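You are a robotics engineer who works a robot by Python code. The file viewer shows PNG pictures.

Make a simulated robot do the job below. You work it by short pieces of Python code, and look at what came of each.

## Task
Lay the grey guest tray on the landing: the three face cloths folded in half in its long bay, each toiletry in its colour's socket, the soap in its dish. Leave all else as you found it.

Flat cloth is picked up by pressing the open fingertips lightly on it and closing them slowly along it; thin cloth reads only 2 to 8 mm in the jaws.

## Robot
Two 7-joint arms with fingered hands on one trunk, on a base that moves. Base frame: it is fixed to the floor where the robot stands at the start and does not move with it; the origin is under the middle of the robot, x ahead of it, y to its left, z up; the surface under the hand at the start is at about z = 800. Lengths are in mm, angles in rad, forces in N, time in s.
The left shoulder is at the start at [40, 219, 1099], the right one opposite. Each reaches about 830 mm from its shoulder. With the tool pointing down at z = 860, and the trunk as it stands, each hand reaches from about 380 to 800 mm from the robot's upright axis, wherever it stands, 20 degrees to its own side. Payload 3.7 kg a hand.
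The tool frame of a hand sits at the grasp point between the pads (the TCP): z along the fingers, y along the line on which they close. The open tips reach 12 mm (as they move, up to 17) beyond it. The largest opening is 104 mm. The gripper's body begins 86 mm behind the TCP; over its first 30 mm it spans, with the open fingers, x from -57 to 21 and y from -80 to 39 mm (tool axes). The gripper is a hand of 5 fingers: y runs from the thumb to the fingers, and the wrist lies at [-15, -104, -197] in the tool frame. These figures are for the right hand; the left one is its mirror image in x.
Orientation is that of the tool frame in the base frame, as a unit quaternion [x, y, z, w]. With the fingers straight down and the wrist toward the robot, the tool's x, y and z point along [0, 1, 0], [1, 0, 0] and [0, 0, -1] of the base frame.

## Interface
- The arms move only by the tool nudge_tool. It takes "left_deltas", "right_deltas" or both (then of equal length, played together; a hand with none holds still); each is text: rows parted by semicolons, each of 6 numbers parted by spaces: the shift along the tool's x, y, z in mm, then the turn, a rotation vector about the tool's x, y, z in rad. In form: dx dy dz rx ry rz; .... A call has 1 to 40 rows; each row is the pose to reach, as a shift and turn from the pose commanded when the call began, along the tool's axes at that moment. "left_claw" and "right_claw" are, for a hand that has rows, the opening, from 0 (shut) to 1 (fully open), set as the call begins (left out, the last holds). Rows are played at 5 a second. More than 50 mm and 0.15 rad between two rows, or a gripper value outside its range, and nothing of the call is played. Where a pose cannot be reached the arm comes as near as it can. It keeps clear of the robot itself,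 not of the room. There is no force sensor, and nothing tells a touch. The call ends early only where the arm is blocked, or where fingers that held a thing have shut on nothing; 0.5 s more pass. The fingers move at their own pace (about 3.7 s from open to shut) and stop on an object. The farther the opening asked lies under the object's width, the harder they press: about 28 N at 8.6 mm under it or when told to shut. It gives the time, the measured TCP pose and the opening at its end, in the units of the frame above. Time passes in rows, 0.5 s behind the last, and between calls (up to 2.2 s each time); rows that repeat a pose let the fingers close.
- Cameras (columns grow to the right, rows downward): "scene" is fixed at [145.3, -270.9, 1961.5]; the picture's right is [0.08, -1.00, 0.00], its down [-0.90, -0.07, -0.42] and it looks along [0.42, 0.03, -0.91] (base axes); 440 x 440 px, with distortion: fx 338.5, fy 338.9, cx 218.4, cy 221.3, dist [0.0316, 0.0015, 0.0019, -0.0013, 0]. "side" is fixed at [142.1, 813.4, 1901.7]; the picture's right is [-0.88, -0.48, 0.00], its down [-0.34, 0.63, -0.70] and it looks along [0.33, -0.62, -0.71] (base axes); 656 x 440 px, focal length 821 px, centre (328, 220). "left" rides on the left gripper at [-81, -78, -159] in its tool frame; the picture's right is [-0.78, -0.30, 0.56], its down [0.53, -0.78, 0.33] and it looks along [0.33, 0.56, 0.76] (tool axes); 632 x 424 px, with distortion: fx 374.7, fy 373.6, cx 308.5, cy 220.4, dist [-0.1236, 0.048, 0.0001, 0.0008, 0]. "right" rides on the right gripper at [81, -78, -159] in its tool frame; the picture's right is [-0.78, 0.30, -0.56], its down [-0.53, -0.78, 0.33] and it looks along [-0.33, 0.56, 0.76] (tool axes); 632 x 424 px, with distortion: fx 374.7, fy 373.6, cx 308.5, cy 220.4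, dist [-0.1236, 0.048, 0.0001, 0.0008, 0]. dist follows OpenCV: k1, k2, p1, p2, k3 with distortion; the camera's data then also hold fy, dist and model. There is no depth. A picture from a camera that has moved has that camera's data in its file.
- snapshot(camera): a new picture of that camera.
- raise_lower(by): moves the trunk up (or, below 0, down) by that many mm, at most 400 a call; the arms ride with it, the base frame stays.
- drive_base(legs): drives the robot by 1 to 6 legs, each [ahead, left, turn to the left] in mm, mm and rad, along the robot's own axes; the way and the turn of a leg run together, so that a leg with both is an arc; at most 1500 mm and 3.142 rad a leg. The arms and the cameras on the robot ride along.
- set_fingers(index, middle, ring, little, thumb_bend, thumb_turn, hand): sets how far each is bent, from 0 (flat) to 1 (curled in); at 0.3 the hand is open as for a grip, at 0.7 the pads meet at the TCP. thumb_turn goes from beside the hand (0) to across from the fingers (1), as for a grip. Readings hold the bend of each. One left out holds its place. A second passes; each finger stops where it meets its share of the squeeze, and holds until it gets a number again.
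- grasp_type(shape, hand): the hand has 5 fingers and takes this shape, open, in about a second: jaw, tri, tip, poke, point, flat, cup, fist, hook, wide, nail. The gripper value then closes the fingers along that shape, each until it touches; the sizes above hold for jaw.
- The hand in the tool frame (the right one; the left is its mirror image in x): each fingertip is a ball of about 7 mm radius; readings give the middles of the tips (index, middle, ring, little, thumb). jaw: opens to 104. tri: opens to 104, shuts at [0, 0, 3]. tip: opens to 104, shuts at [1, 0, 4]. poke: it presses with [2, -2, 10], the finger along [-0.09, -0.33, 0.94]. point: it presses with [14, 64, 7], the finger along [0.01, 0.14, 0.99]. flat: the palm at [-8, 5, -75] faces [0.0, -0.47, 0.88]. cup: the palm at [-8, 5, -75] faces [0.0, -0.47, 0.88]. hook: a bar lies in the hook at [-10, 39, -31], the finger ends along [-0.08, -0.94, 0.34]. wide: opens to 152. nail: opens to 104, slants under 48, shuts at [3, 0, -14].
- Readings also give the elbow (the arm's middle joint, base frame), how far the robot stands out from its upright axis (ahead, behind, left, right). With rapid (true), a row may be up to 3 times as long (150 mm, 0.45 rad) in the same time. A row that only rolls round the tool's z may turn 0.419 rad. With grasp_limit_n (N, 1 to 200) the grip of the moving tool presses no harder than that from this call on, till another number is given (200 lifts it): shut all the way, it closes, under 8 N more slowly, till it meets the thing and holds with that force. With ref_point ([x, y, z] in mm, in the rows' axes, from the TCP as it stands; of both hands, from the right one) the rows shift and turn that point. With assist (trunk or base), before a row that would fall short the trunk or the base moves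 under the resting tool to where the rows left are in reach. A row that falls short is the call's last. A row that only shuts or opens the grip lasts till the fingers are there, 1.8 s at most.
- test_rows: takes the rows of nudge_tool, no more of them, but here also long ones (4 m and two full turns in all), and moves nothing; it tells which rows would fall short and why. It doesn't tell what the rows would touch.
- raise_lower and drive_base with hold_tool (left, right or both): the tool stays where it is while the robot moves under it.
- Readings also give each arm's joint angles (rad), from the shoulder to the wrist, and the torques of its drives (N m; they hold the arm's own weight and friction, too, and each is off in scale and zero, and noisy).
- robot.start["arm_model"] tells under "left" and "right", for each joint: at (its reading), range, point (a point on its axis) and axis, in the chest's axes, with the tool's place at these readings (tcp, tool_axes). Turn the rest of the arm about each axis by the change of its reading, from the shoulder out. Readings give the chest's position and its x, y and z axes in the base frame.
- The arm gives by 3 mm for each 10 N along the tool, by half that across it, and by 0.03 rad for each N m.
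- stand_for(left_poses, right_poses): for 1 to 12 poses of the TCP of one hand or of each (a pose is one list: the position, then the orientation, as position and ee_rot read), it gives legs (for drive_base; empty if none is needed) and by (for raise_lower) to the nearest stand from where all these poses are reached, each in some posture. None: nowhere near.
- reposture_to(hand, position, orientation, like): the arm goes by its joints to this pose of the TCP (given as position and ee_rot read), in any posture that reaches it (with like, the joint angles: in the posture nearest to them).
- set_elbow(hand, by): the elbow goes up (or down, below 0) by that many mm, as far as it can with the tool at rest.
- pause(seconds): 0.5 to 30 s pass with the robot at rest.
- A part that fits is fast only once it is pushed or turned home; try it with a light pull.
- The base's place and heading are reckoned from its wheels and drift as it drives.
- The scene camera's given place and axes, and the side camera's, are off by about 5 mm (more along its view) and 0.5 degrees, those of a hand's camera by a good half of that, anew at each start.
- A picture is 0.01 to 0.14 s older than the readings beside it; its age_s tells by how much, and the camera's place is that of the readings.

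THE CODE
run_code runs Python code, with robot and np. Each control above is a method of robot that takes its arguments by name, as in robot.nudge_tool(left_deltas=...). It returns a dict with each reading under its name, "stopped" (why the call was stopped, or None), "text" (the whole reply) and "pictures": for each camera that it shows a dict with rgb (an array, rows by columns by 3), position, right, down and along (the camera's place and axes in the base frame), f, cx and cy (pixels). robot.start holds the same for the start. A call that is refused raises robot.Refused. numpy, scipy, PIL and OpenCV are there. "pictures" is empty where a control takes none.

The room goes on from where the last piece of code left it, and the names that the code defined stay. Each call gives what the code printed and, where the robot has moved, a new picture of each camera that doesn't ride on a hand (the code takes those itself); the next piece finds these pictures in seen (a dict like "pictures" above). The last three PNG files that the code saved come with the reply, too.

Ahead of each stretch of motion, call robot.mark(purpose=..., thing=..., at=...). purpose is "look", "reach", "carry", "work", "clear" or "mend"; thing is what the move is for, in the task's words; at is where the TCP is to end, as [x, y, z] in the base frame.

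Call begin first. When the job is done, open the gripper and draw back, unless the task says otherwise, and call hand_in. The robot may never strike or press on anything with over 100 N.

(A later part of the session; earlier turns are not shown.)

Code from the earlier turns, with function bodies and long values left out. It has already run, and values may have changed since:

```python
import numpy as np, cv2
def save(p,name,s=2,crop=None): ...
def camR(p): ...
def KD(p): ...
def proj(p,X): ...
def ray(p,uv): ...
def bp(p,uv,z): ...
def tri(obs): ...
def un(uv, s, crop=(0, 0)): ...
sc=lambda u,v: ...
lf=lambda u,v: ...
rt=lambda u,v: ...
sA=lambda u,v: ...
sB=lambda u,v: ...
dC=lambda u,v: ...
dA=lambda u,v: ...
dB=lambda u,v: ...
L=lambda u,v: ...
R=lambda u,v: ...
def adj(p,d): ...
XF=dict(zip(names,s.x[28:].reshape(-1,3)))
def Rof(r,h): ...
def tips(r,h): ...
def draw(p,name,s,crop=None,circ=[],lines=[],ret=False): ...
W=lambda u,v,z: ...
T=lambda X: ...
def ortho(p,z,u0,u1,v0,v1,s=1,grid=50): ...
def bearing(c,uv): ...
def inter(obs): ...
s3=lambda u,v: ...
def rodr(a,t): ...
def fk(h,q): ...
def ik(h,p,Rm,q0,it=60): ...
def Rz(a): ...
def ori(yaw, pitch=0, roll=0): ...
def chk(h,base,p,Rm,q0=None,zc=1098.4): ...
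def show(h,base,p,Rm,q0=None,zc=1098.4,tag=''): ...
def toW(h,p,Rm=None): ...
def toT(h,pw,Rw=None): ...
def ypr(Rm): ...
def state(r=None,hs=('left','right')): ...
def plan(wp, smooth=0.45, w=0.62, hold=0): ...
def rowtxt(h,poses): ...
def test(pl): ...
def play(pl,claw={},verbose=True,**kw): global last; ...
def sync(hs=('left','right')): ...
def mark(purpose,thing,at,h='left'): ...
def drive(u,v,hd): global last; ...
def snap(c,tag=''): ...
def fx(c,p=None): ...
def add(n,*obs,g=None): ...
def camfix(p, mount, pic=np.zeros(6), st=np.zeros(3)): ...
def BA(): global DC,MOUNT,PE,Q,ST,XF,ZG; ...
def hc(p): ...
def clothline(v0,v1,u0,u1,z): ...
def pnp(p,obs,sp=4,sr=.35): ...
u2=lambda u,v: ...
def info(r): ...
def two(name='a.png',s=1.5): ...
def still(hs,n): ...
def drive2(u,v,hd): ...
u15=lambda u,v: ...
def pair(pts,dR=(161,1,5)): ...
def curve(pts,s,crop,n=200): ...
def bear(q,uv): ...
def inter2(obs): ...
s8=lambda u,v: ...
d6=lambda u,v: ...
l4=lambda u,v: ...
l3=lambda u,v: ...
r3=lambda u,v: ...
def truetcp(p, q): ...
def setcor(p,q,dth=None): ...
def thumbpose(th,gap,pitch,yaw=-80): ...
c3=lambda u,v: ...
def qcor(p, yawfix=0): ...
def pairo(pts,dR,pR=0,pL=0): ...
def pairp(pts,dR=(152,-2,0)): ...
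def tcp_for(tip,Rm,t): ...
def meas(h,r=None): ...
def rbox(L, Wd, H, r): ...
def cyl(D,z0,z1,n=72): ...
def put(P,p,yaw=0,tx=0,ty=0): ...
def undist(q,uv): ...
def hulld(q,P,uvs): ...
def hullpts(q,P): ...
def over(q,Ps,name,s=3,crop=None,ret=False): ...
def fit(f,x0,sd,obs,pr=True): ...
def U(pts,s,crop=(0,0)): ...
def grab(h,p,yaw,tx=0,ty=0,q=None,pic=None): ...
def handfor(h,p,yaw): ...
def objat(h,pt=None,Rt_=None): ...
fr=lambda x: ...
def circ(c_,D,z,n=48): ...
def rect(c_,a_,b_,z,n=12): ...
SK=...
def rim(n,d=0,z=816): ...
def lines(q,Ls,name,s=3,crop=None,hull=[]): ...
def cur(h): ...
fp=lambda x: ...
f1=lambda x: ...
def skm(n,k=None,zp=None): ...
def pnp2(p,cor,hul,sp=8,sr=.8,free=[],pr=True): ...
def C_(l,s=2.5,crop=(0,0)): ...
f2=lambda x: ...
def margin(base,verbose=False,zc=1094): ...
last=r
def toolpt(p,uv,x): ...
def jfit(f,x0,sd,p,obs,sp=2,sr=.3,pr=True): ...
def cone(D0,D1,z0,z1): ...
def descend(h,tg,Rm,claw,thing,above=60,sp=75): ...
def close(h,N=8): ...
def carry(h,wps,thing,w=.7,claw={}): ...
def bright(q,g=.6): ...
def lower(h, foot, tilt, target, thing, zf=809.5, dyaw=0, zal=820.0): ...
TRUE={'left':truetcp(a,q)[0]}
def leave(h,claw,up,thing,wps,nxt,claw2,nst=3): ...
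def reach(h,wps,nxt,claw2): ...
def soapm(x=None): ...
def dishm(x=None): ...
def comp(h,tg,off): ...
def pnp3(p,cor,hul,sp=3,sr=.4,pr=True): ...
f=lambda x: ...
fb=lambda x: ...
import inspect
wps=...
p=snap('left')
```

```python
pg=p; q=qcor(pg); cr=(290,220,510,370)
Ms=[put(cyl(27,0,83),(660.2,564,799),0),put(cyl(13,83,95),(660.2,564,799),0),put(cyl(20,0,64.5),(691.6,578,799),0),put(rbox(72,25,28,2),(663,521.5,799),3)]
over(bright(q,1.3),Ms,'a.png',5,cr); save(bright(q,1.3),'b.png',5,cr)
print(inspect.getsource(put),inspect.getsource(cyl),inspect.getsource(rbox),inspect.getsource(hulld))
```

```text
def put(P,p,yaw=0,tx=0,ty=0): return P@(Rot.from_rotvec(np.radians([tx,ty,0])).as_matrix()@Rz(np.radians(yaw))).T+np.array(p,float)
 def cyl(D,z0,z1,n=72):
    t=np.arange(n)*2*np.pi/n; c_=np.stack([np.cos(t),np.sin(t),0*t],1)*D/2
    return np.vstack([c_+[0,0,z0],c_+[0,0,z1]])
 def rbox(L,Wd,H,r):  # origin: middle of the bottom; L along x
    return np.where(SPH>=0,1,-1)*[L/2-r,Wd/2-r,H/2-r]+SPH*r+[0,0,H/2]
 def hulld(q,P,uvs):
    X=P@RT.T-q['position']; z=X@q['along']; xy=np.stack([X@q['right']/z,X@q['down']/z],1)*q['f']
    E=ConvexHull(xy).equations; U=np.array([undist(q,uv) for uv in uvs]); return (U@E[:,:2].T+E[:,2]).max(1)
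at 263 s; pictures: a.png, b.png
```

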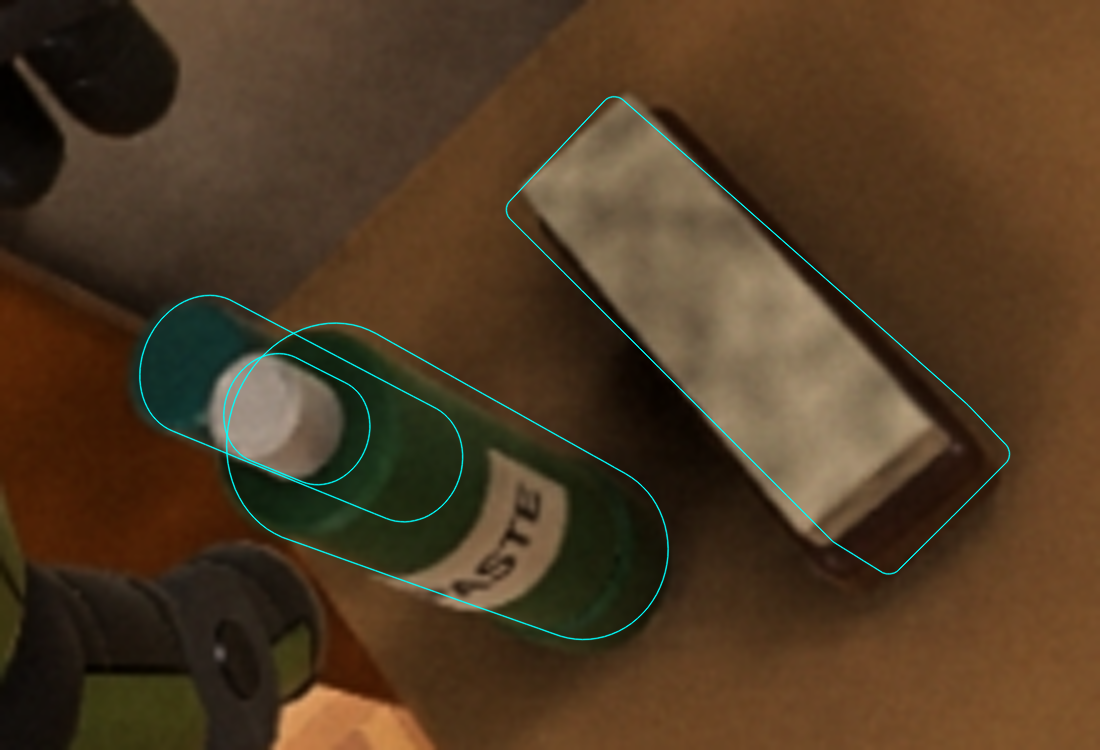

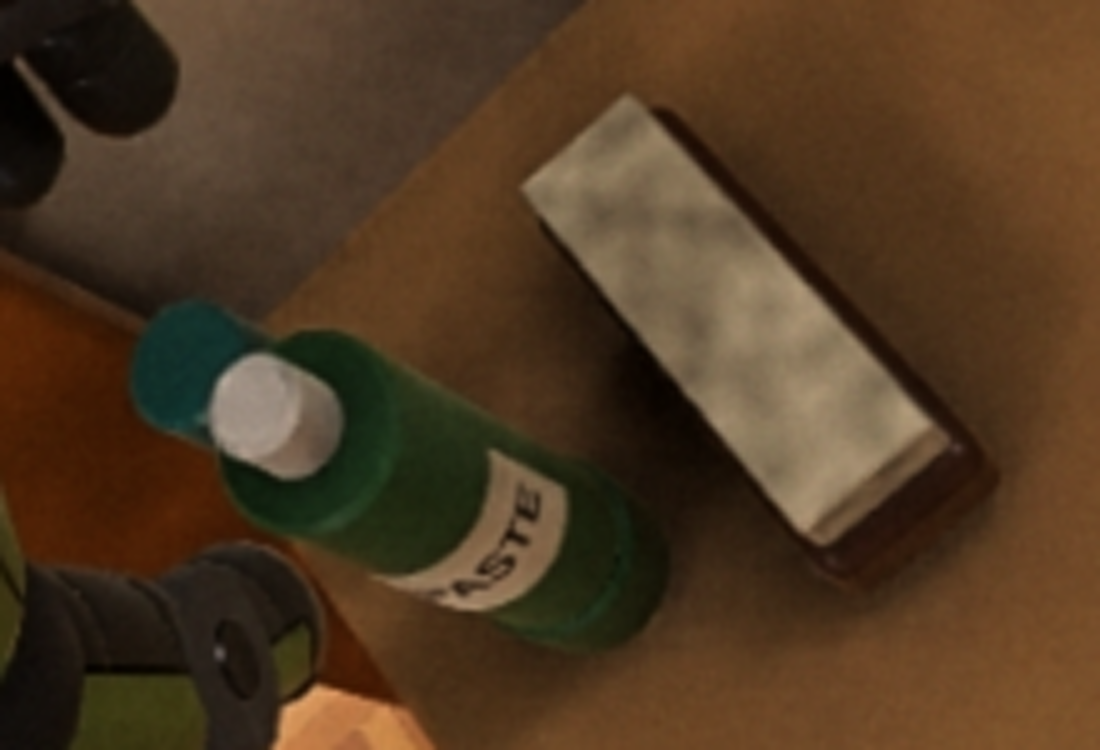

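```python
def fg(x): return [put(cyl(x[2],0,x[3]),(x[0],x[1],799)),put(cyl(x[4],0,12),(x[0],x[1],799)),put(cyl(x[5],x[3],x[6]),(x[0],x[1],799))]
obs=[(q,0,U([(300,333),(335,330),(370,345),(420,380),(500,425),(222,470),(240,510),(290,540),(375,578),(440,606)],5,cr[:2])),
(q,1,U([(585,458),(640,490),(668,560),(645,625),(580,652),(530,640)],5,cr[:2])),
(q,2,U([(212,410),(225,372),(260,353),(290,362),(335,392),(343,430),(325,465),(290,479),(245,458),(218,438)],5,cr[:2]))]
xg=fit(fg,[660.2,564,27,83,28,13,95],np.array([5,5,3,4,3,3,4]),obs)
def ft(x): return [put(cyl(x[2],0,x[3]),(x[0],x[1],799))]
xt=fit(ft,[691.6,578,20,64.5],np.array([3,3,2,1]),[(q,0,U([(130,370),(150,322),(195,300),(235,312),(140,410),(170,430)],5,cr[:2]))])
def fn(x): return [put(rbox(x[3],x[4],x[5],3),(x[0],x[1],799),x[2]),put(rbox(x[6],x[7],x[8]-x[5],.3),(x[0],x[1],799+x[5]),x[2])]
obs=[(q,0,U([(665,108),(720,165),(850,300),(960,425),(999,478),(940,535),(860,592),(820,570),(540,225)],5,cr[:2])),
(q,1,U([(630,95),(575,140),(522,187),(660,352),(800,530),(820,545),(885,492),(948,440),(790,268)],5,cr[:2]))]
xn=fit(fn,[663,521.5,0,74,26,14,66,21,28],np.array([4,4,8,4,3,3,4,3,1.5]),obs)
over(bright(q,1.3),fg(xg)+ft(xt)+fn(xn),'a.png',5,cr)
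```

```text
fit [659.7 564.8  25.1  86.7  28.4  11.6  98.5] sd [0.7 0.4 0.5 1.4 0.9 0.5 1.3] res [-0.3  0.4  0.6 -0.8 -1.  -0.9 -0.4  0.1  1.5  2.5 -0.8 -0.6 -0.4  0.6  0.4  0.6 -0.4  0.5  1.3  1.5  0.5 -0.7 -0.9  0.1 -0.5 -0.5]
fit [692.9 579.5  19.1  64.6] sd [0.8 0.4 0.5 1. ] res [ 0.1  0.  -0.3  0.1  0.1 -0.2]
fit [664.1 522.   -2.5  76.1  27.1  17.   66.7  21.8  27.8] sd [0.7 0.2 0.3 1.4 0.5 3.4 1.4 0.5 1.4] res [-0.3 -0.2  0.6 -0.1 -0.2  0.1  0.1  0.2  0.1  0.1  0.   0.1 -1.  -0.1  0.4 -0.2  0.3 -0. ]
at 263 s; pictures: a.png
```

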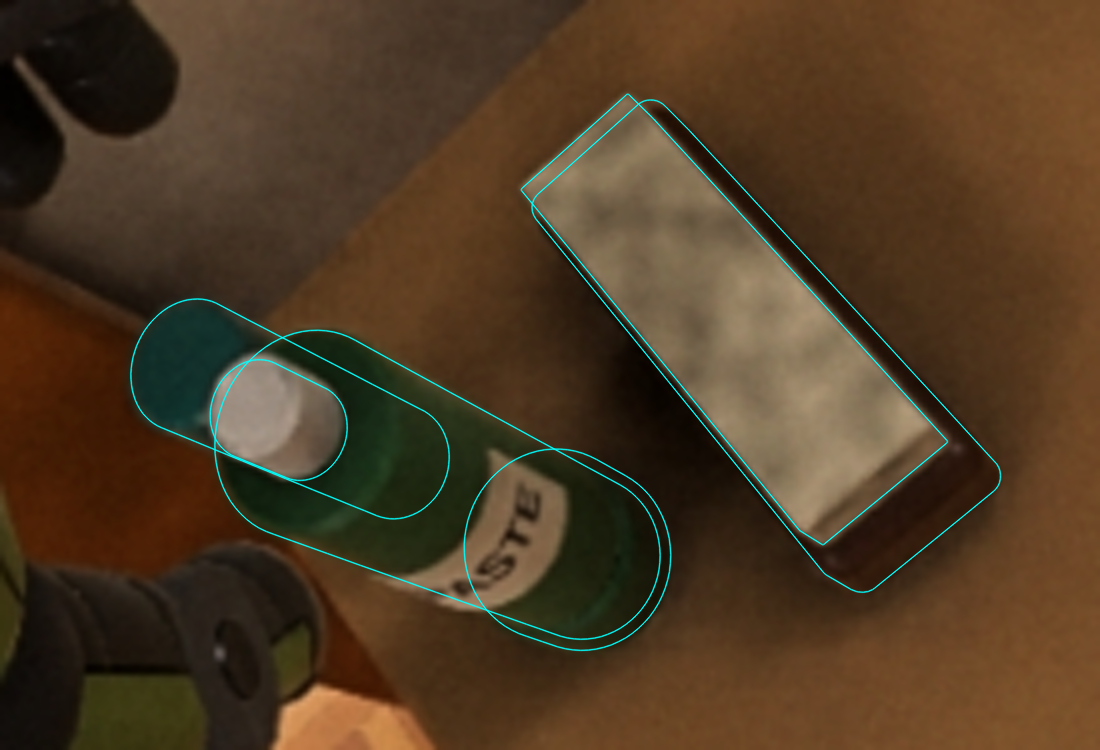

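```python
r=descend('left',(660,564,877.5),ori(-15,5),.45,'green paste bottle',above=35)
r=close('left',8)
p=snap('left'); save(p,'l.png',2.5,(200,170,560,424))
```

```text
left at [660.3 565.4 875.9] ypr [-15.1   4.6  -0.3] meas-cmd [ 0.3  1.4 -1.6] [-0.1 -0.4 -0.3] gap 47.1 q [ 1.54  2.14 -1.67  1.48  1.95 -0.79 -0.54] elbow [ 253.  566. 1097.]
base [103.4  76.7] -30.02 chest z 1093.8 t 264.1 stopped None
left at [660.1 565.2 876.2] ypr [-15.1   4.6  -0.3] meas-cmd [ 0.1  1.2 -1.3] [-0.1 -0.4 -0.3] gap 18.9 q [ 1.54  2.14 -1.67  1.48  1.95 -0.79 -0.54] elbow [ 253.  566. 1097.]
base [103.4  76.7] -30.02 chest z 1093.8 t 266.4 stopped None
[[-9.5, 14.5, 3.7], [8.1, 12.2, 3.5], [25.4, -7.1, -60.1], [36.0, -6.9, -65.4], [0.1, -19.2, 2.5]]
at 266 s; pictures: scene, side, l.png
```

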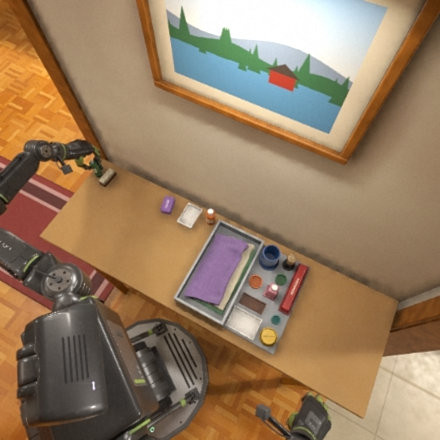

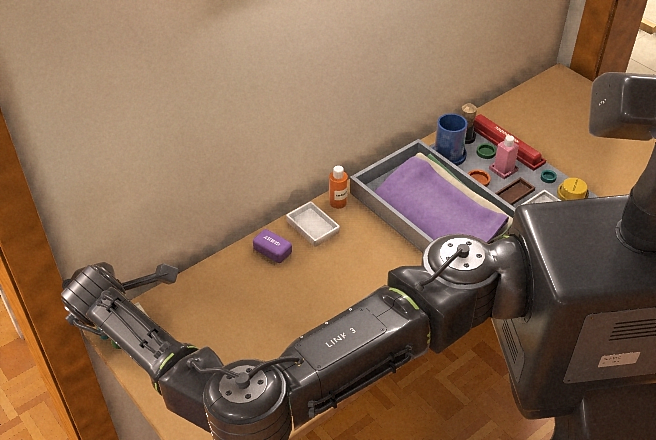

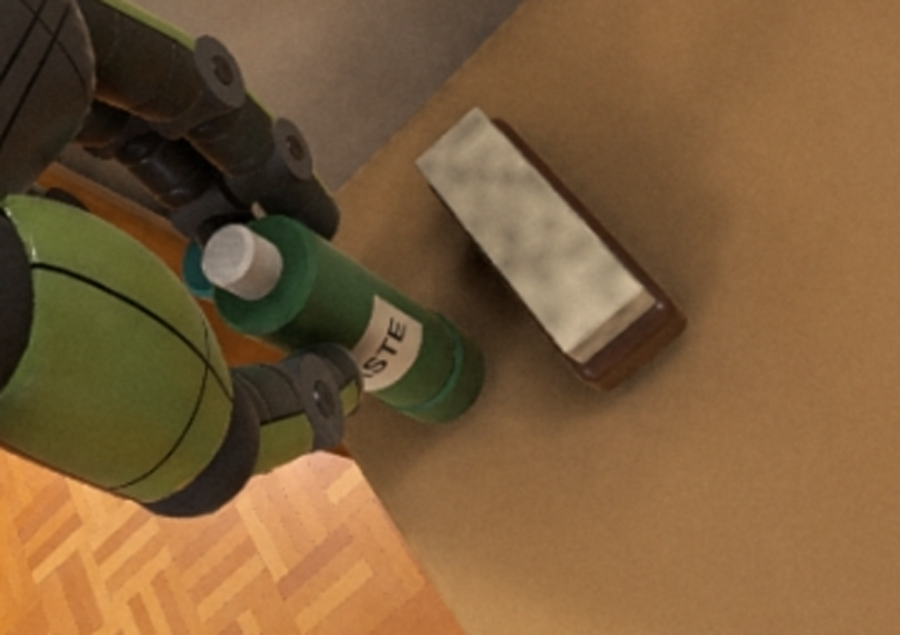

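```python
grab('left',(659.7,564.8,799),0)
Rg=ori(-15,5)
gx,gy=SK['green'][:2]
wps=[((657,562,915),Rg,110),((635,470,960),Rg,200),((610,200,985),Rg,230),((606,-100,990),Rg,230),((gx+1,gy,985),Rg,200),((gx+1,gy,945),Rg,110),((gx+1,gy,905),Rg,70)]
r=carry('left',wps,'green paste bottle')
p=snap('left'); save(p,'l.png',2.5,(130,100,632,424))
```

```text
in hand [-0.2 -6.5 77. ]
left at [ 608.8 -241.2  905.1] ypr [-15.2   5.   -0.1] meas-cmd [-2.2  1.4  0.1] [-0.2 -0.  -0.1] gap 16.2 q [ 1.44  0.14 -1.4   1.37  0.69 -1.61  1.44] elbow [ 530.  111. 1057.]
base [103.4  76.7] -30.02 chest z 1093.2 t 273.1 stopped None
at 273 s; pictures: scene, side, l.png
```

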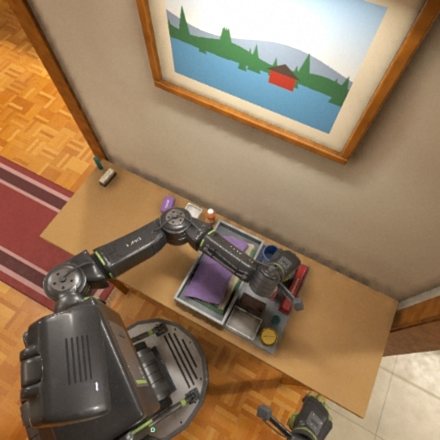

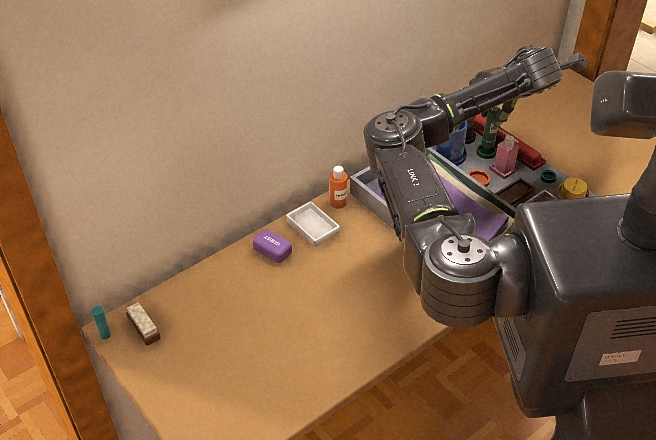

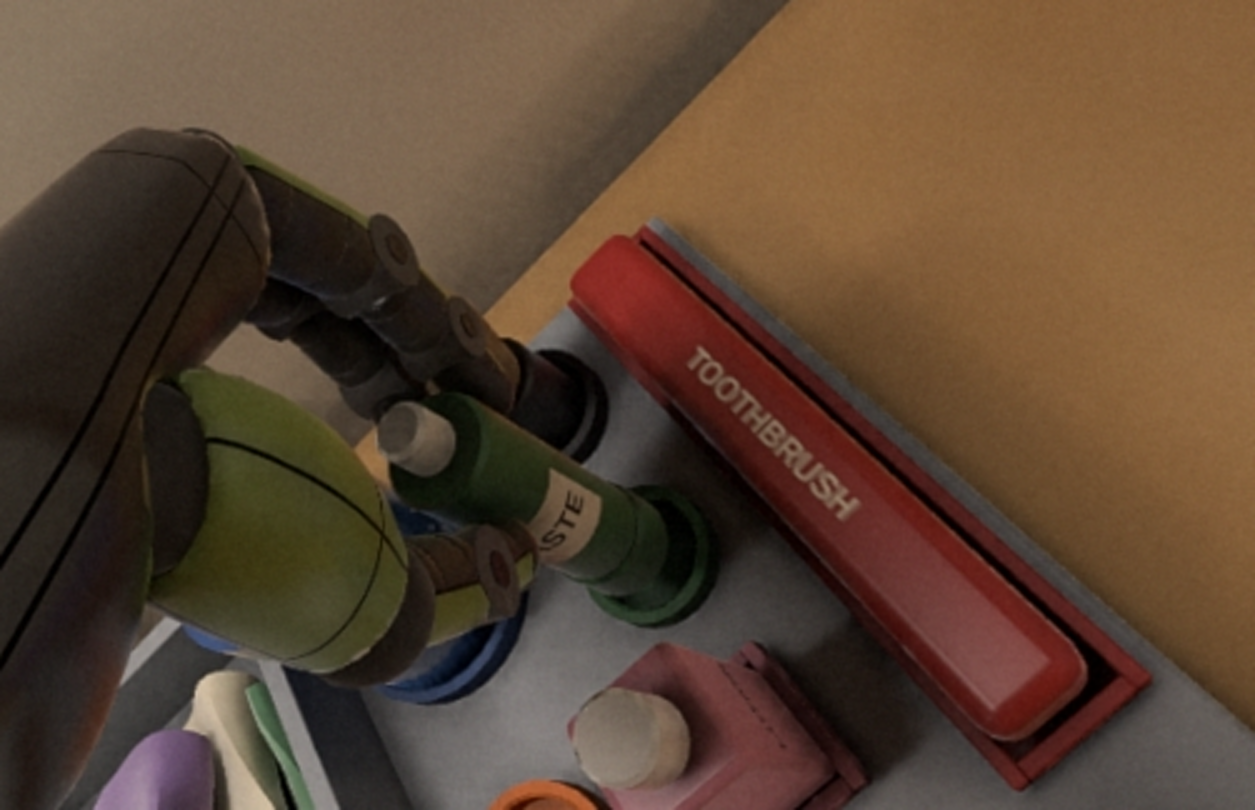

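```python
pg2=p; q=qcor(p); cr=(270,240,450,370)
print(last['left_fingertips'])
save(bright(q,2.0),'b.png',6,cr)
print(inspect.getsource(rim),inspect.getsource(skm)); print(XF)
```

```text
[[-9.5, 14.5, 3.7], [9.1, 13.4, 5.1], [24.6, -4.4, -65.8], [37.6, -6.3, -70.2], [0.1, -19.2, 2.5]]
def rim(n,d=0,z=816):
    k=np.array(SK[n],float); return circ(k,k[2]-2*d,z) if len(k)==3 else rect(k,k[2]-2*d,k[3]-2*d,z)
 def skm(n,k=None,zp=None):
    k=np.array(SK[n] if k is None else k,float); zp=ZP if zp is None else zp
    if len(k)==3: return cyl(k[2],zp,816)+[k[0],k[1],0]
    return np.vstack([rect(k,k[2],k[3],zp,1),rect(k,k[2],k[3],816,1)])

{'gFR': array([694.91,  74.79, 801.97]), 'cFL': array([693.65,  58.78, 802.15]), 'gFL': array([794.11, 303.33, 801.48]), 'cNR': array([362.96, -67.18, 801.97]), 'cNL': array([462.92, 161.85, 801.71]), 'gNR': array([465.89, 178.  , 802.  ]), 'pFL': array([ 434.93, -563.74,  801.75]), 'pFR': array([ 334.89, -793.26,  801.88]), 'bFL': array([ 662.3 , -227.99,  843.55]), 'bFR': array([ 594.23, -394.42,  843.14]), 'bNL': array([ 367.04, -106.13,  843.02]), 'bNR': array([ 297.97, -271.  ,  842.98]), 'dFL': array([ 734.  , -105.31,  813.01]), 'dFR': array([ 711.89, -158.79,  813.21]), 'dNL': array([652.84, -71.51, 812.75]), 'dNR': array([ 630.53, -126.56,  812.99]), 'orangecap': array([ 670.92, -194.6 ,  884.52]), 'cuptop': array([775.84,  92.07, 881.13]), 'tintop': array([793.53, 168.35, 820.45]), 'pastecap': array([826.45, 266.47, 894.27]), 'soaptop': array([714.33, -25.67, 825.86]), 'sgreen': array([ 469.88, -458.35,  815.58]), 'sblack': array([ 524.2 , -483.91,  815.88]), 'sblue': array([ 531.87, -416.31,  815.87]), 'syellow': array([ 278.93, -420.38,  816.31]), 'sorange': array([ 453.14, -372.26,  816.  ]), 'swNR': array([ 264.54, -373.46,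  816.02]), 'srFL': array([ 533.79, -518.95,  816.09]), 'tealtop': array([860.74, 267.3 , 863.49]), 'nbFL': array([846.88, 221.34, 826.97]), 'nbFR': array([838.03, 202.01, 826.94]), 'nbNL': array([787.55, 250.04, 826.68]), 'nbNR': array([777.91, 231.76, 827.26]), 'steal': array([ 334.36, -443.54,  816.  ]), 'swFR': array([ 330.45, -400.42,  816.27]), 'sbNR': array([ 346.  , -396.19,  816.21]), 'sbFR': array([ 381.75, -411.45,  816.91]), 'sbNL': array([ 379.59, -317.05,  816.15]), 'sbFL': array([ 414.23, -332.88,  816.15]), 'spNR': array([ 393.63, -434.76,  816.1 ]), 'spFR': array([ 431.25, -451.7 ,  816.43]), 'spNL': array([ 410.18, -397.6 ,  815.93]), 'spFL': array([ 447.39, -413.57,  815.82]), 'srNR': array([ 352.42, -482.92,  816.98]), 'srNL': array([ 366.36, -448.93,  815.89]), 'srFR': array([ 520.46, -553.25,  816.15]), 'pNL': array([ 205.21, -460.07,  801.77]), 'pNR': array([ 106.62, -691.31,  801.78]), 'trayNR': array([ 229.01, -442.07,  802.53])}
at 273 s; pictures: b.png
```

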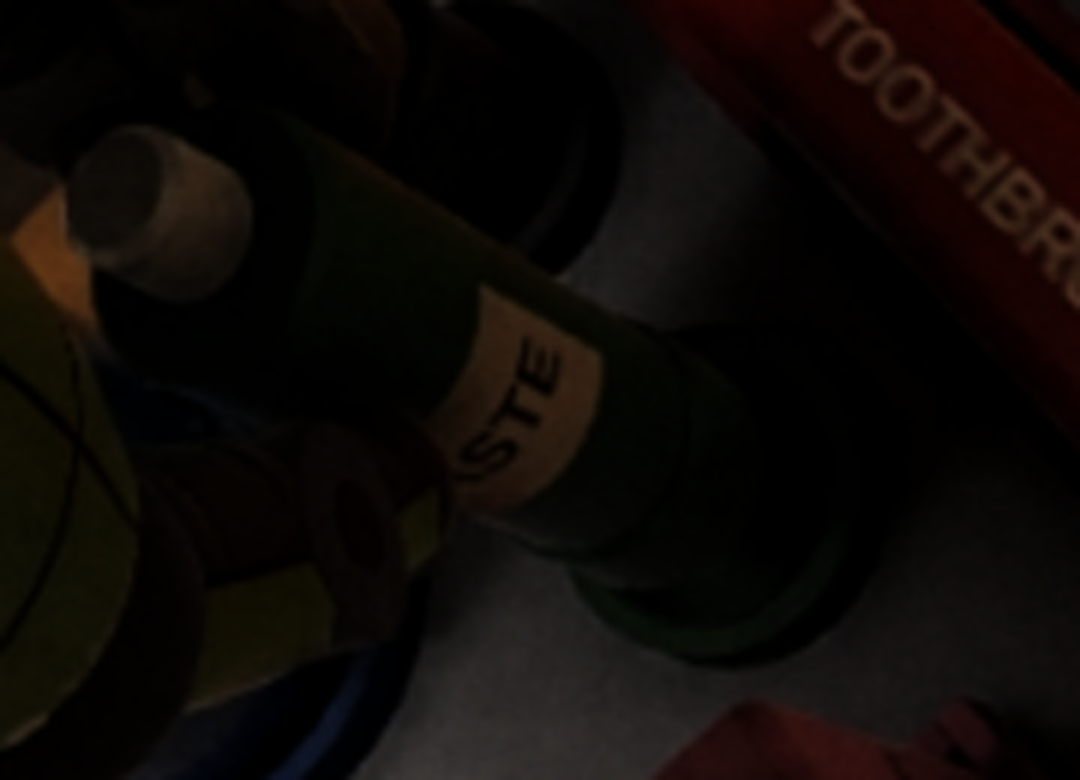

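```python
save(bright(q,.5),'b.png',6,cr)
cor=C_([('srNR',(1152,680)),('srNL',(1012,772)),('srFR',(642,224))],2.5,(130,100))
q2=pnp3(pg2,cor,{'green':U([(570,572),(610,628),(680,660),(760,662),(840,615),(885,530),(885,430),(840,355),(770,326)],6,cr[:2])})
lines(bright(q2,.55),[rim(n) for n in ['green','red','pink','black','blue','orange']]+[rim('green',4)],'a.png',3,(240,170,632,424))
```

```text
true [ 608.  -241.1  906.2] true-meas [-0.9  0.1  1. ] [-0.9 -0.  -0.1] res [-2.1 -2.8  0.8  6.5 -0.3 -0.6  1.4  2.1  1.9  1.   0.2 -0.4  0.4  1.6 -0.1]
at 273 s; pictures: b.png, a.png
```

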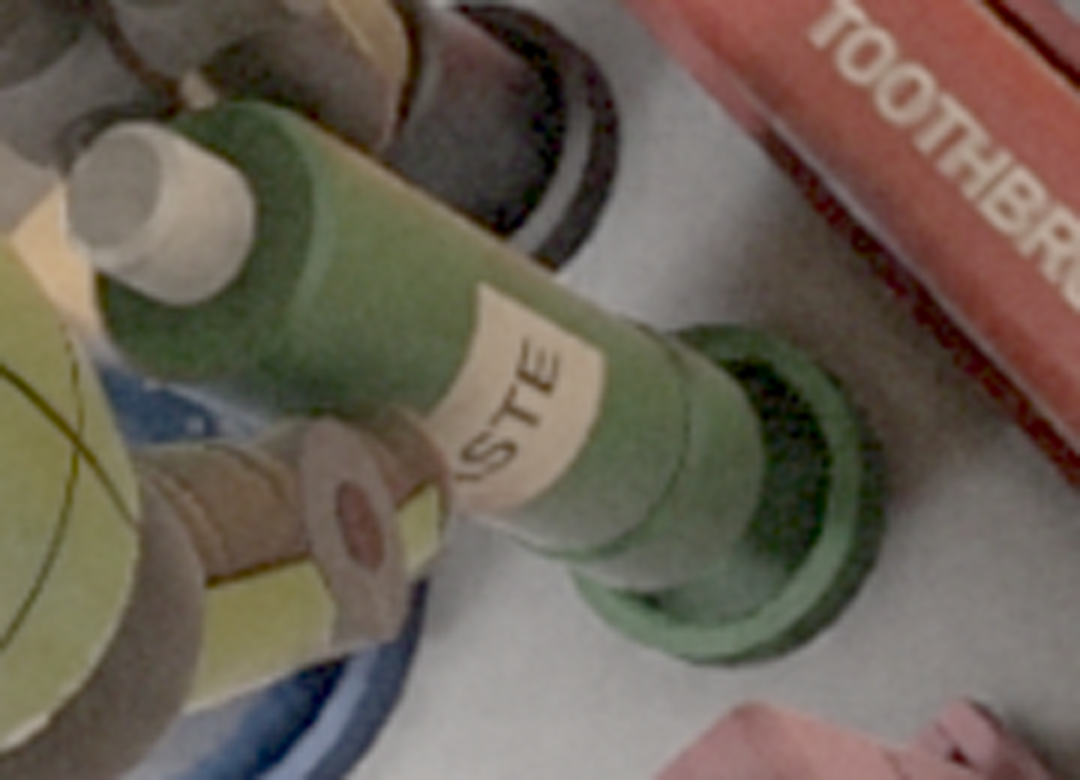

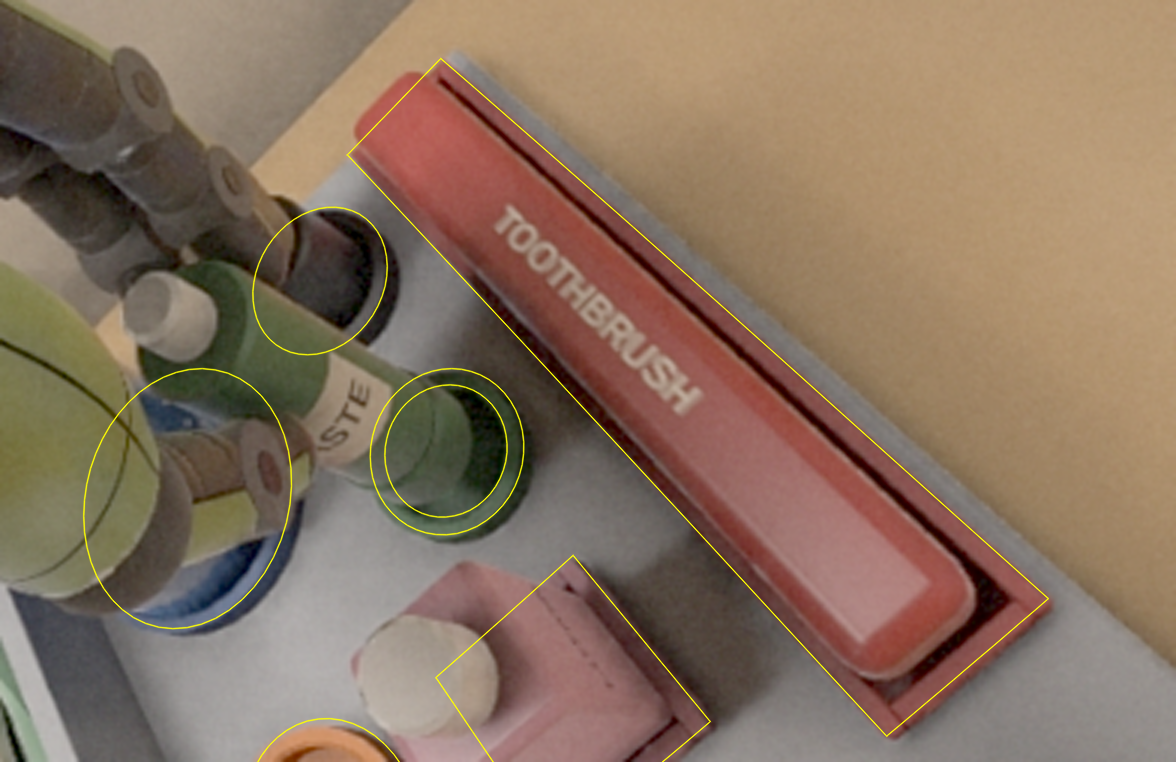

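```python
cor=C_([('srNR',(1046,603)),('srNL',(890,737)),('srFR',(441,60)),('spFR',(573,558)),('spNR',(709,724))],3,(240,170))
q2=pnp3(pg2,cor,{'green':U([(570,572),(610,628),(680,660),(760,662),(840,615),(885,530),(885,430),(840,355),(770,326)],6,cr[:2])})
def fr(x): return [circ(x,x[2]-8,816),circ(x,x[2],816)]
xs=fit(fr,SK['green'],np.array([3,3,1]),[(q2,0,U([(790,375),(825,430),(833,490),(815,555),(770,608),(715,628),(660,615),(615,590)],6,cr[:2])),(q2,1,U([(570,572),(610,628),(680,660),(740,657),(805,620),(848,545),(862,470),(845,395),(800,340),(740,323),(680,330)],6,cr[:2]))])
def fb(x): return [put(cyl(25.6,0,85.5),x[:3],0,x[3],x[4]),put(cyl(27.6,0,13),x[:3],0,x[3],x[4]),put(cyl(12.2,85.5,97.5),x[:3],0,x[3],x[4])]
obs=[(q2,1,U([(640,320),(700,352),(745,400),(765,470),(745,540),(700,578),(640,588),(580,570),(520,540)],6,cr[:2])),
(q2,0,U([(250,100),(300,115),(380,162),(520,252),(600,300),(97,290),(115,350),(160,380),(270,418)],6,cr[:2])),
(q2,2,U([(67,205),(90,150),(135,123),(165,128),(230,168),(254,220),(235,275),(185,303),(130,285),(90,262)],6,cr[:2]))]
xb=fit(fb,[608,-241,TRUE['left'][2]-77,0,0],np.array([4,4,1,4,4]),obs)
lines(bright(q2,.55),fr(xs),'a.png',6,cr,fb(xb))
```

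```text
true [ 608.3 -241.4  905.7] true-meas [-0.5 -0.2  0.6] [-0.7 -0.  -0. ] res [ 0.4 -0.2 -1.1  1.1 -0.2 -0.9  0.3 -0.9 -0.2  1.3  1.   1.5  1.3  0.4 -0.2 -0.5  0.6  2.   0.3]
fit [ 609.7 -242.    40. ] sd [0.2 0.2 0.3] res [ 0.9  0.2 -0.1  0.   0.5  0.5 -0.5  0.4 -0.2  0.   0.1  0.1 -0.2 -1.4 -0.9  0.1  0.9 -0.  -0.5]
fit [ 610.  -241.4  828.4    0.8    1.2] sd [0.5 0.3 0.9 0.2 0.4] res [ 0.1  0.1 -1.  -0.3  0.6  0.3 -0.3 -0.   0.6 -0.4  0.4  0.7  0.1  0.3 -0.7  0.2 -0.  -1.5 -0.4 -0.3 -0.2  0.3 -0.2 -2.2 -1.8 -0.2  1.   0.5]
at 273 s; pictures: a.png
```

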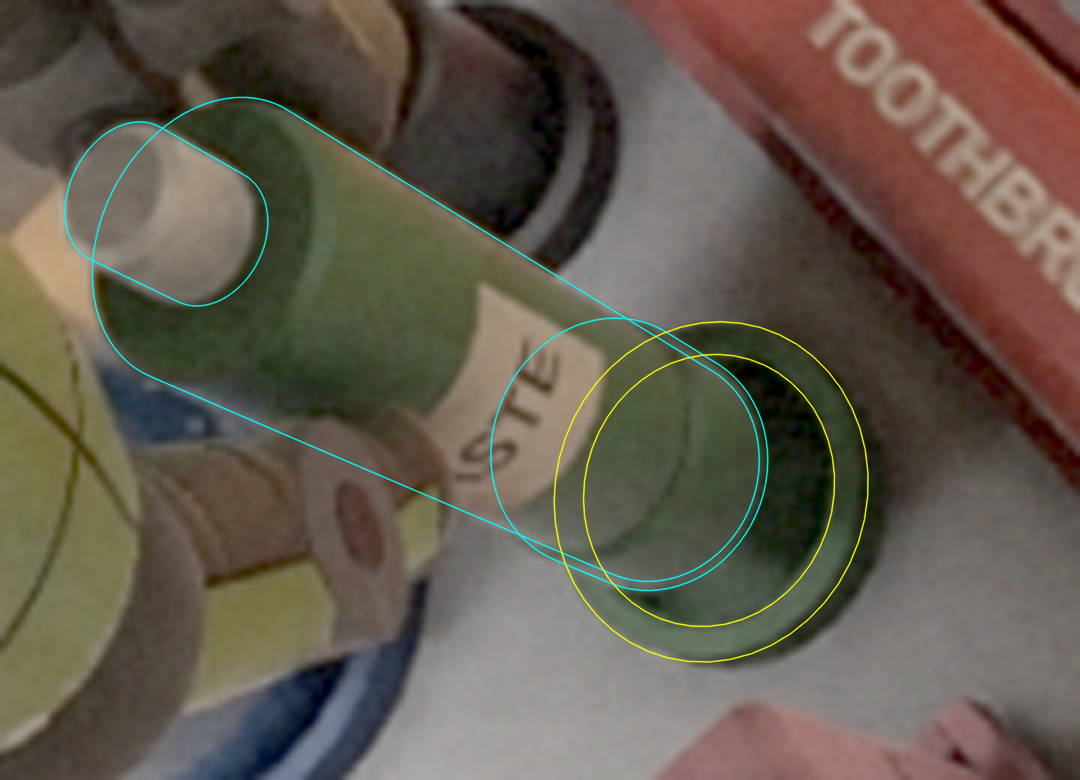

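```python
r=lower('left',xb[:3],(xb[3],xb[4]),xs,'green paste bottle',zf=808.8)
p=snap('left'); save(bright(p,.55),'l.png',5,(270,240,470,390))
```

```text
left at [ 606.5 -240.6  885.7] ypr [-15.2   6.3  -0.6] meas-cmd [-2.5  1.5  0.3] [-0.3 -0.1 -0.1] gap 16.2 q [ 1.41  0.15 -1.43  1.4   0.64 -1.59  1.48] elbow [ 530.  115. 1045.]
base [103.4  76.7] -30.02 chest z 1093.2 t 274.3 stopped None
foot z about 809.0
at 274 s; pictures: scene, side, l.png
```

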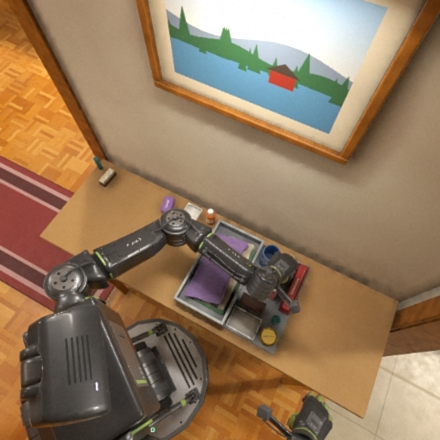

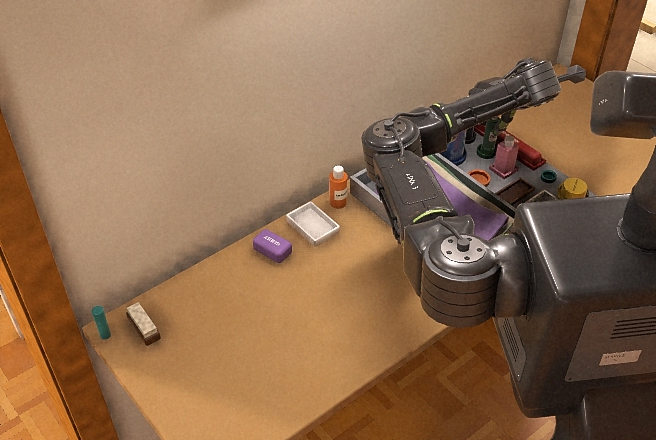

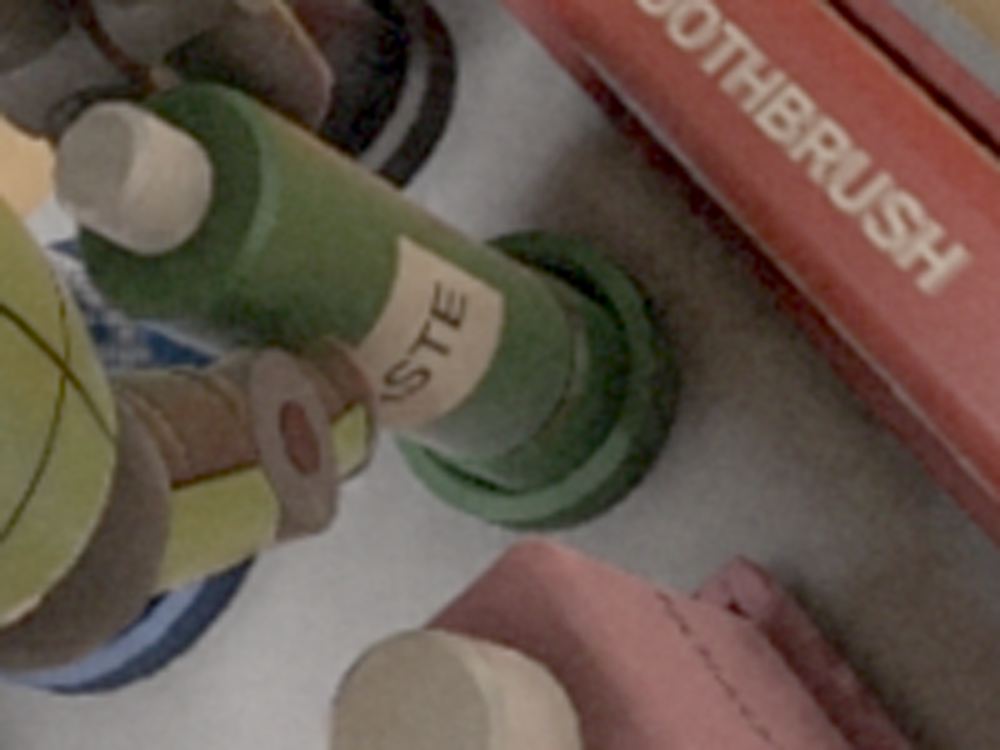

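```python
Rt=ori(-15,10)
wps=[((606,-120,960),ori(-15,6),220),((610,200,950),ori(-15,7),230),((660,480,925),Rt,230),((692.5,578.5,893),Rt,150)]
r=leave('left',.38,55,'green paste bottle',wps,'teal stick',.38)
p=snap('left'); save(bright(p,.7),'l.png',4,(260,200,540,400))
```

```text
left at [692.1 580.1 891.2] ypr [-15.    9.7  -0.3] meas-cmd [-0.4  1.6 -1.8] [-0.  -0.3 -0.3] gap 39.5 q [ 1.62  2.08 -1.68  1.35  2.02 -0.79 -0.65] elbow [ 271.  565. 1086.]
base [103.4  76.7] -30.02 chest z 1093.6 t 282.4 stopped None
at 282 s; pictures: scene, side, l.png
```

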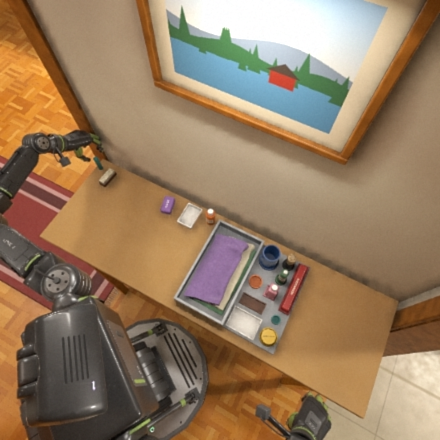

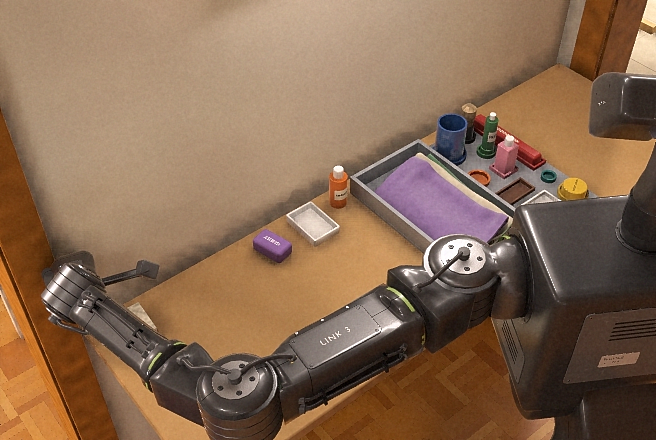

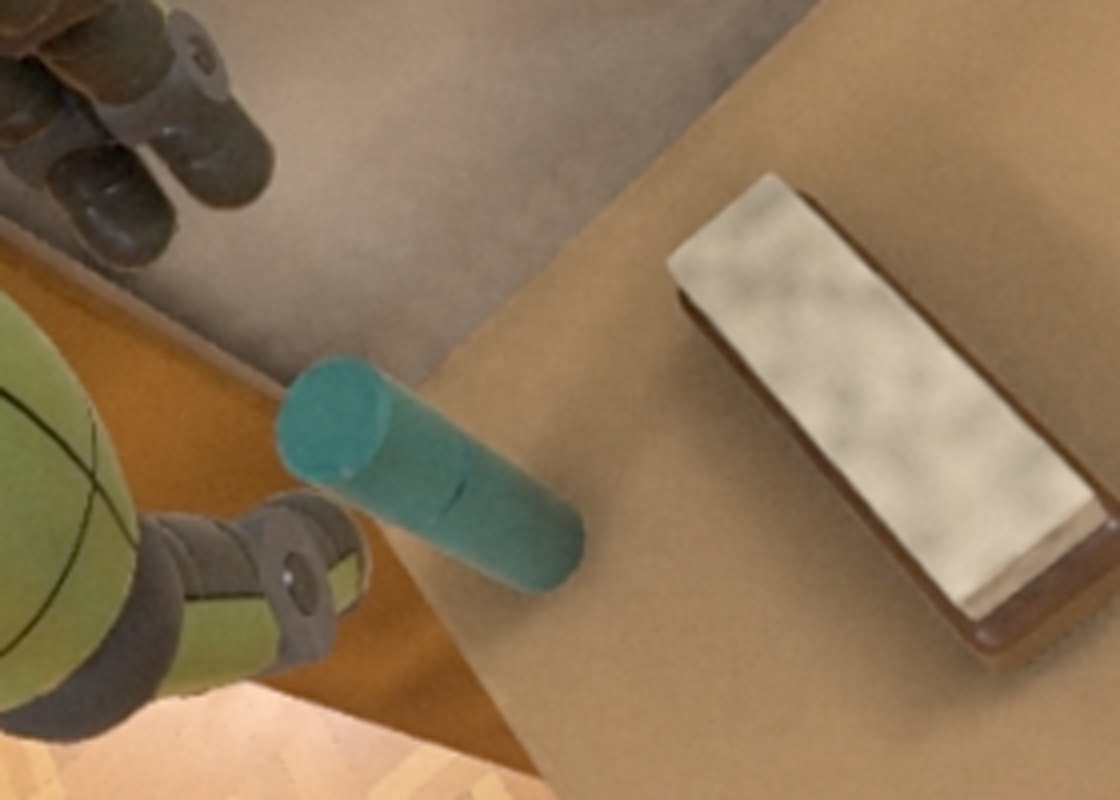

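```python
pt_=p; q=qcor(p); cr=(260,200,540,400)
def ft(x): return [put(cyl(x[2],0,x[3]*.55),(x[0],x[1],799)),put(cyl(x[4],x[3]*.55,x[3]),(x[0],x[1],799))]
obs=[(q,1,U([(277,430),(295,383),(335,357),(375,366),(420,400),(288,468),(320,486),(380,518)],4,cr[:2])),
(q,0,U([(500,460),(565,500),(584,540),(570,577),(535,593),(495,580),(450,555)],4,cr[:2])),
(qcor(pg),1,U([(130,370),(150,322),(195,300),(235,312),(140,410),(170,430)],5,(290,220)))]
xt=fit(ft,[692.9,579.5,19,64.6,19.5],np.array([3,3,2,3,2]),obs)
over(bright(q,.7),ft(xt)+fn(xn),'a.png',4,cr)
```

```text
fit [691.6 579.4  19.1  66.3  18.7] sd [0.6 0.3 0.7 0.9 0.4] res [-0.1 -0.1  0.2  0.7 -0.4  0.1 -0.5 -0.1 -2.7 -2.3 -0.5  0.7  0.8  0.7  0.1 -0.1  0.3  0.4  1.  -0.4 -0.7]
at 282 s; pictures: a.png
```

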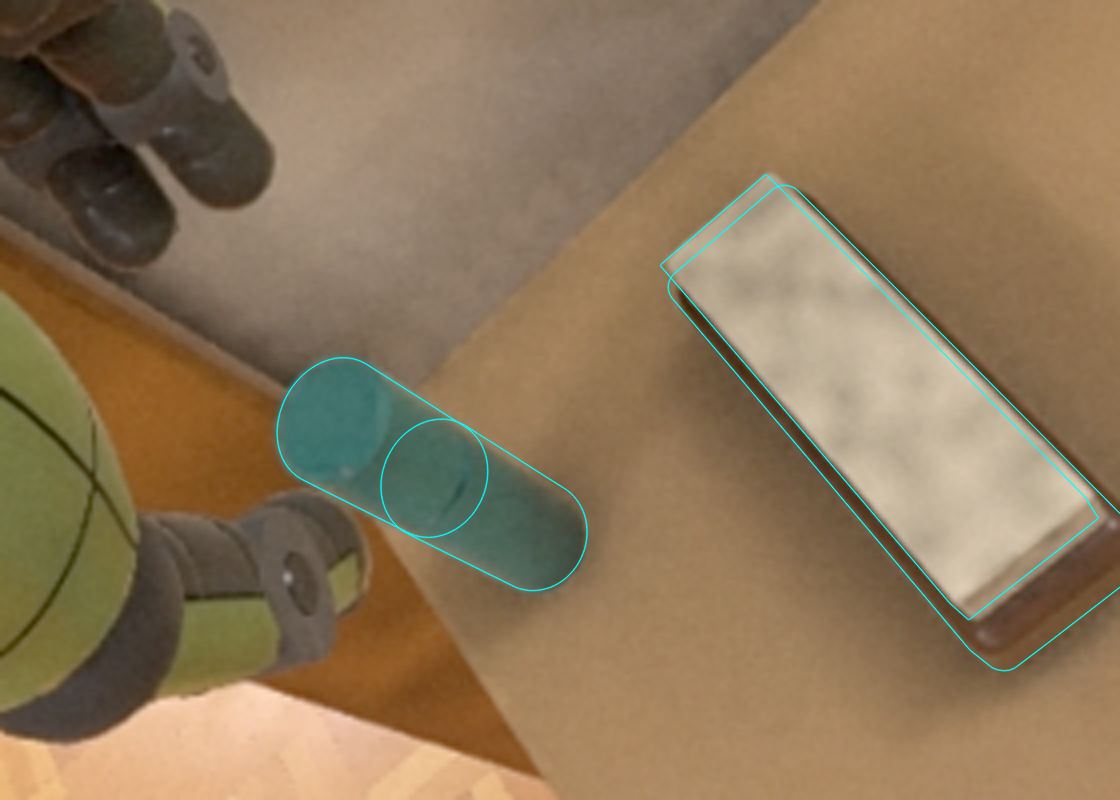

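```python
Rt=ori(-15,6)
r=descend('left',(691.3,578,854),Rt,.38,'teal stick',above=28,sp=65)
r=close('left',8)
p=snap('left'); save(bright(p,.7),'l.png',4,(260,200,540,400))
```

```text
left at [691.  579.1 852.6] ypr [-15.2   5.9  -0.4] meas-cmd [-0.3  1.1 -1.4] [-0.2 -0.1 -0.4] gap 39.5 q [ 1.62  2.04 -1.78  1.31  2.04 -0.75 -0.66] elbow [ 285.  564. 1084.]
base [103.4  76.7] -30.02 chest z 1093.6 t 283.8 stopped None
left at [690.9 579.3 852.8] ypr [-15.    5.9  -0.4] meas-cmd [-0.4  1.3 -1.2] [-0.  -0.1 -0.4] gap 10.4 q [ 1.62  2.04 -1.78  1.31  2.04 -0.75 -0.66] elbow [ 285.  564. 1084.]
base [103.4  76.7] -30.02 chest z 1093.6 t 285.7 stopped None
[[-9.3, 13.0, 4.2], [8.9, 11.7, 4.8], [25.1, -7.3, -60.1], [36.0, -7.2, -65.8], [0.1, -14.4, 2.7]]
at 286 s; pictures: scene, side, l.png
```

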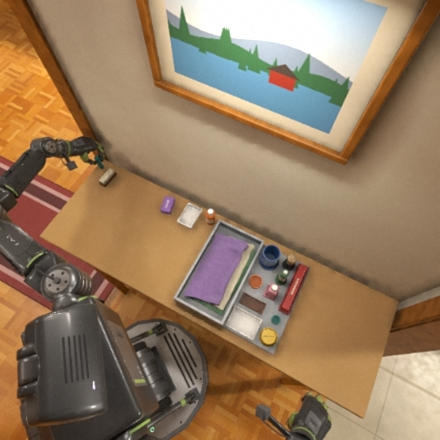

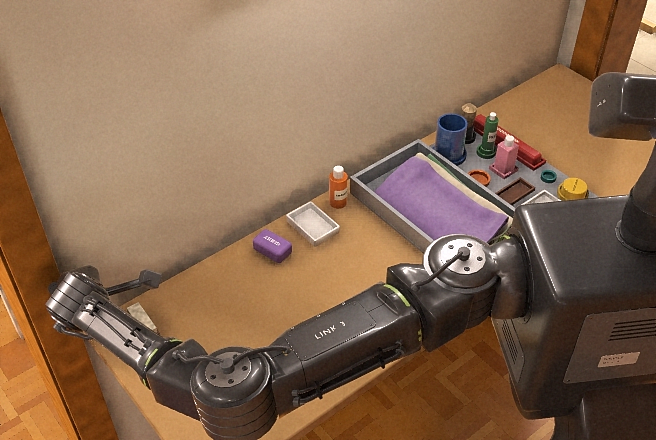

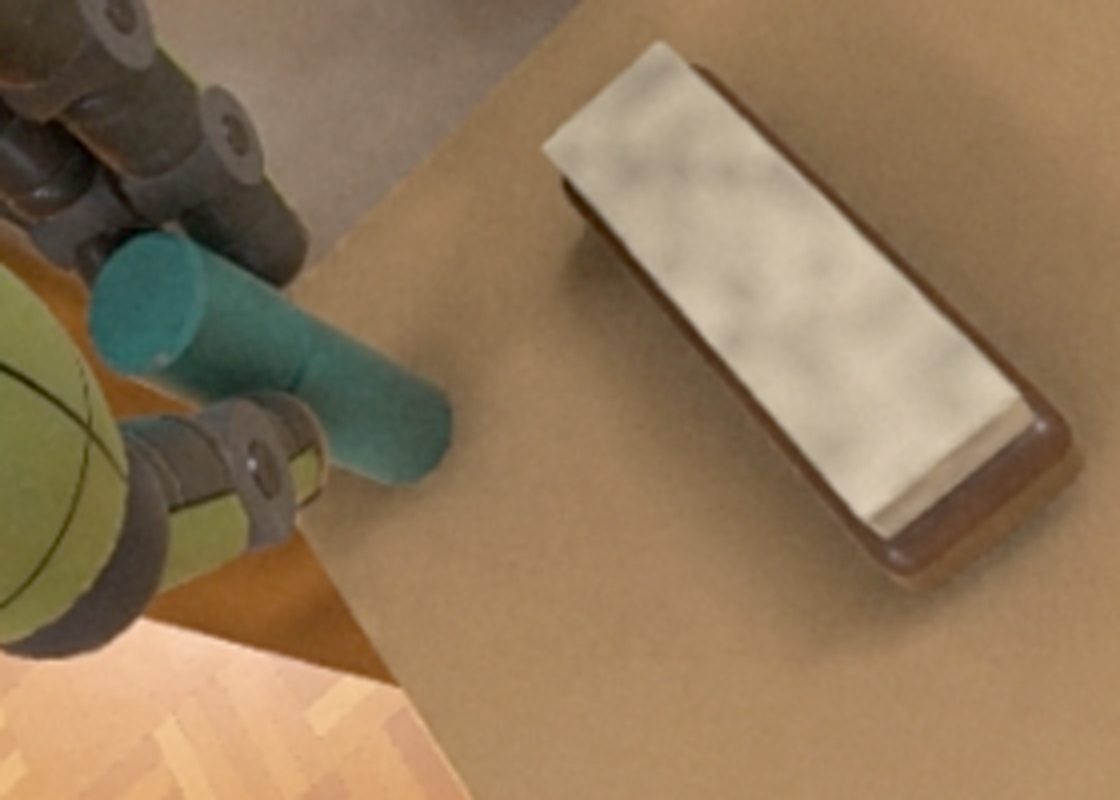

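```python
pt2=p; tx_,ty_=SK['teal'][:2]; R4=ori(-40,6)
wps=[((688,576,895),Rt,110),((650,420,930),Rt,220),((595,70,938),ori(-28,6),230),((485,-170,938),R4,230),((tx_+1,ty_-1,925),R4,180),((tx_+1.5,ty_-1,878.5),R4,80)]
r=carry('left',wps,'teal stick')
p=snap('left'); pt3=p; save(bright(p,.6),'l.png',3,(232,150,632,424)); save(bright(p,.55),'b.png',8,(270,245,420,355))
```

```text
left at [ 478.4 -280.1  880.2] ypr [-40.    5.8  -0.3] meas-cmd [-2.4  1.6  1.7] [ 0.  -0.2 -0.3] gap 10.5 q [ 1.38  0.07 -1.46  1.61  0.66 -1.51  1.36] elbow [ 517.   92. 1037.]
base [103.4  76.7] -30.02 chest z 1093.1 t 292.4 stopped None
at 292 s; pictures: scene, side, l.png, b.png
```

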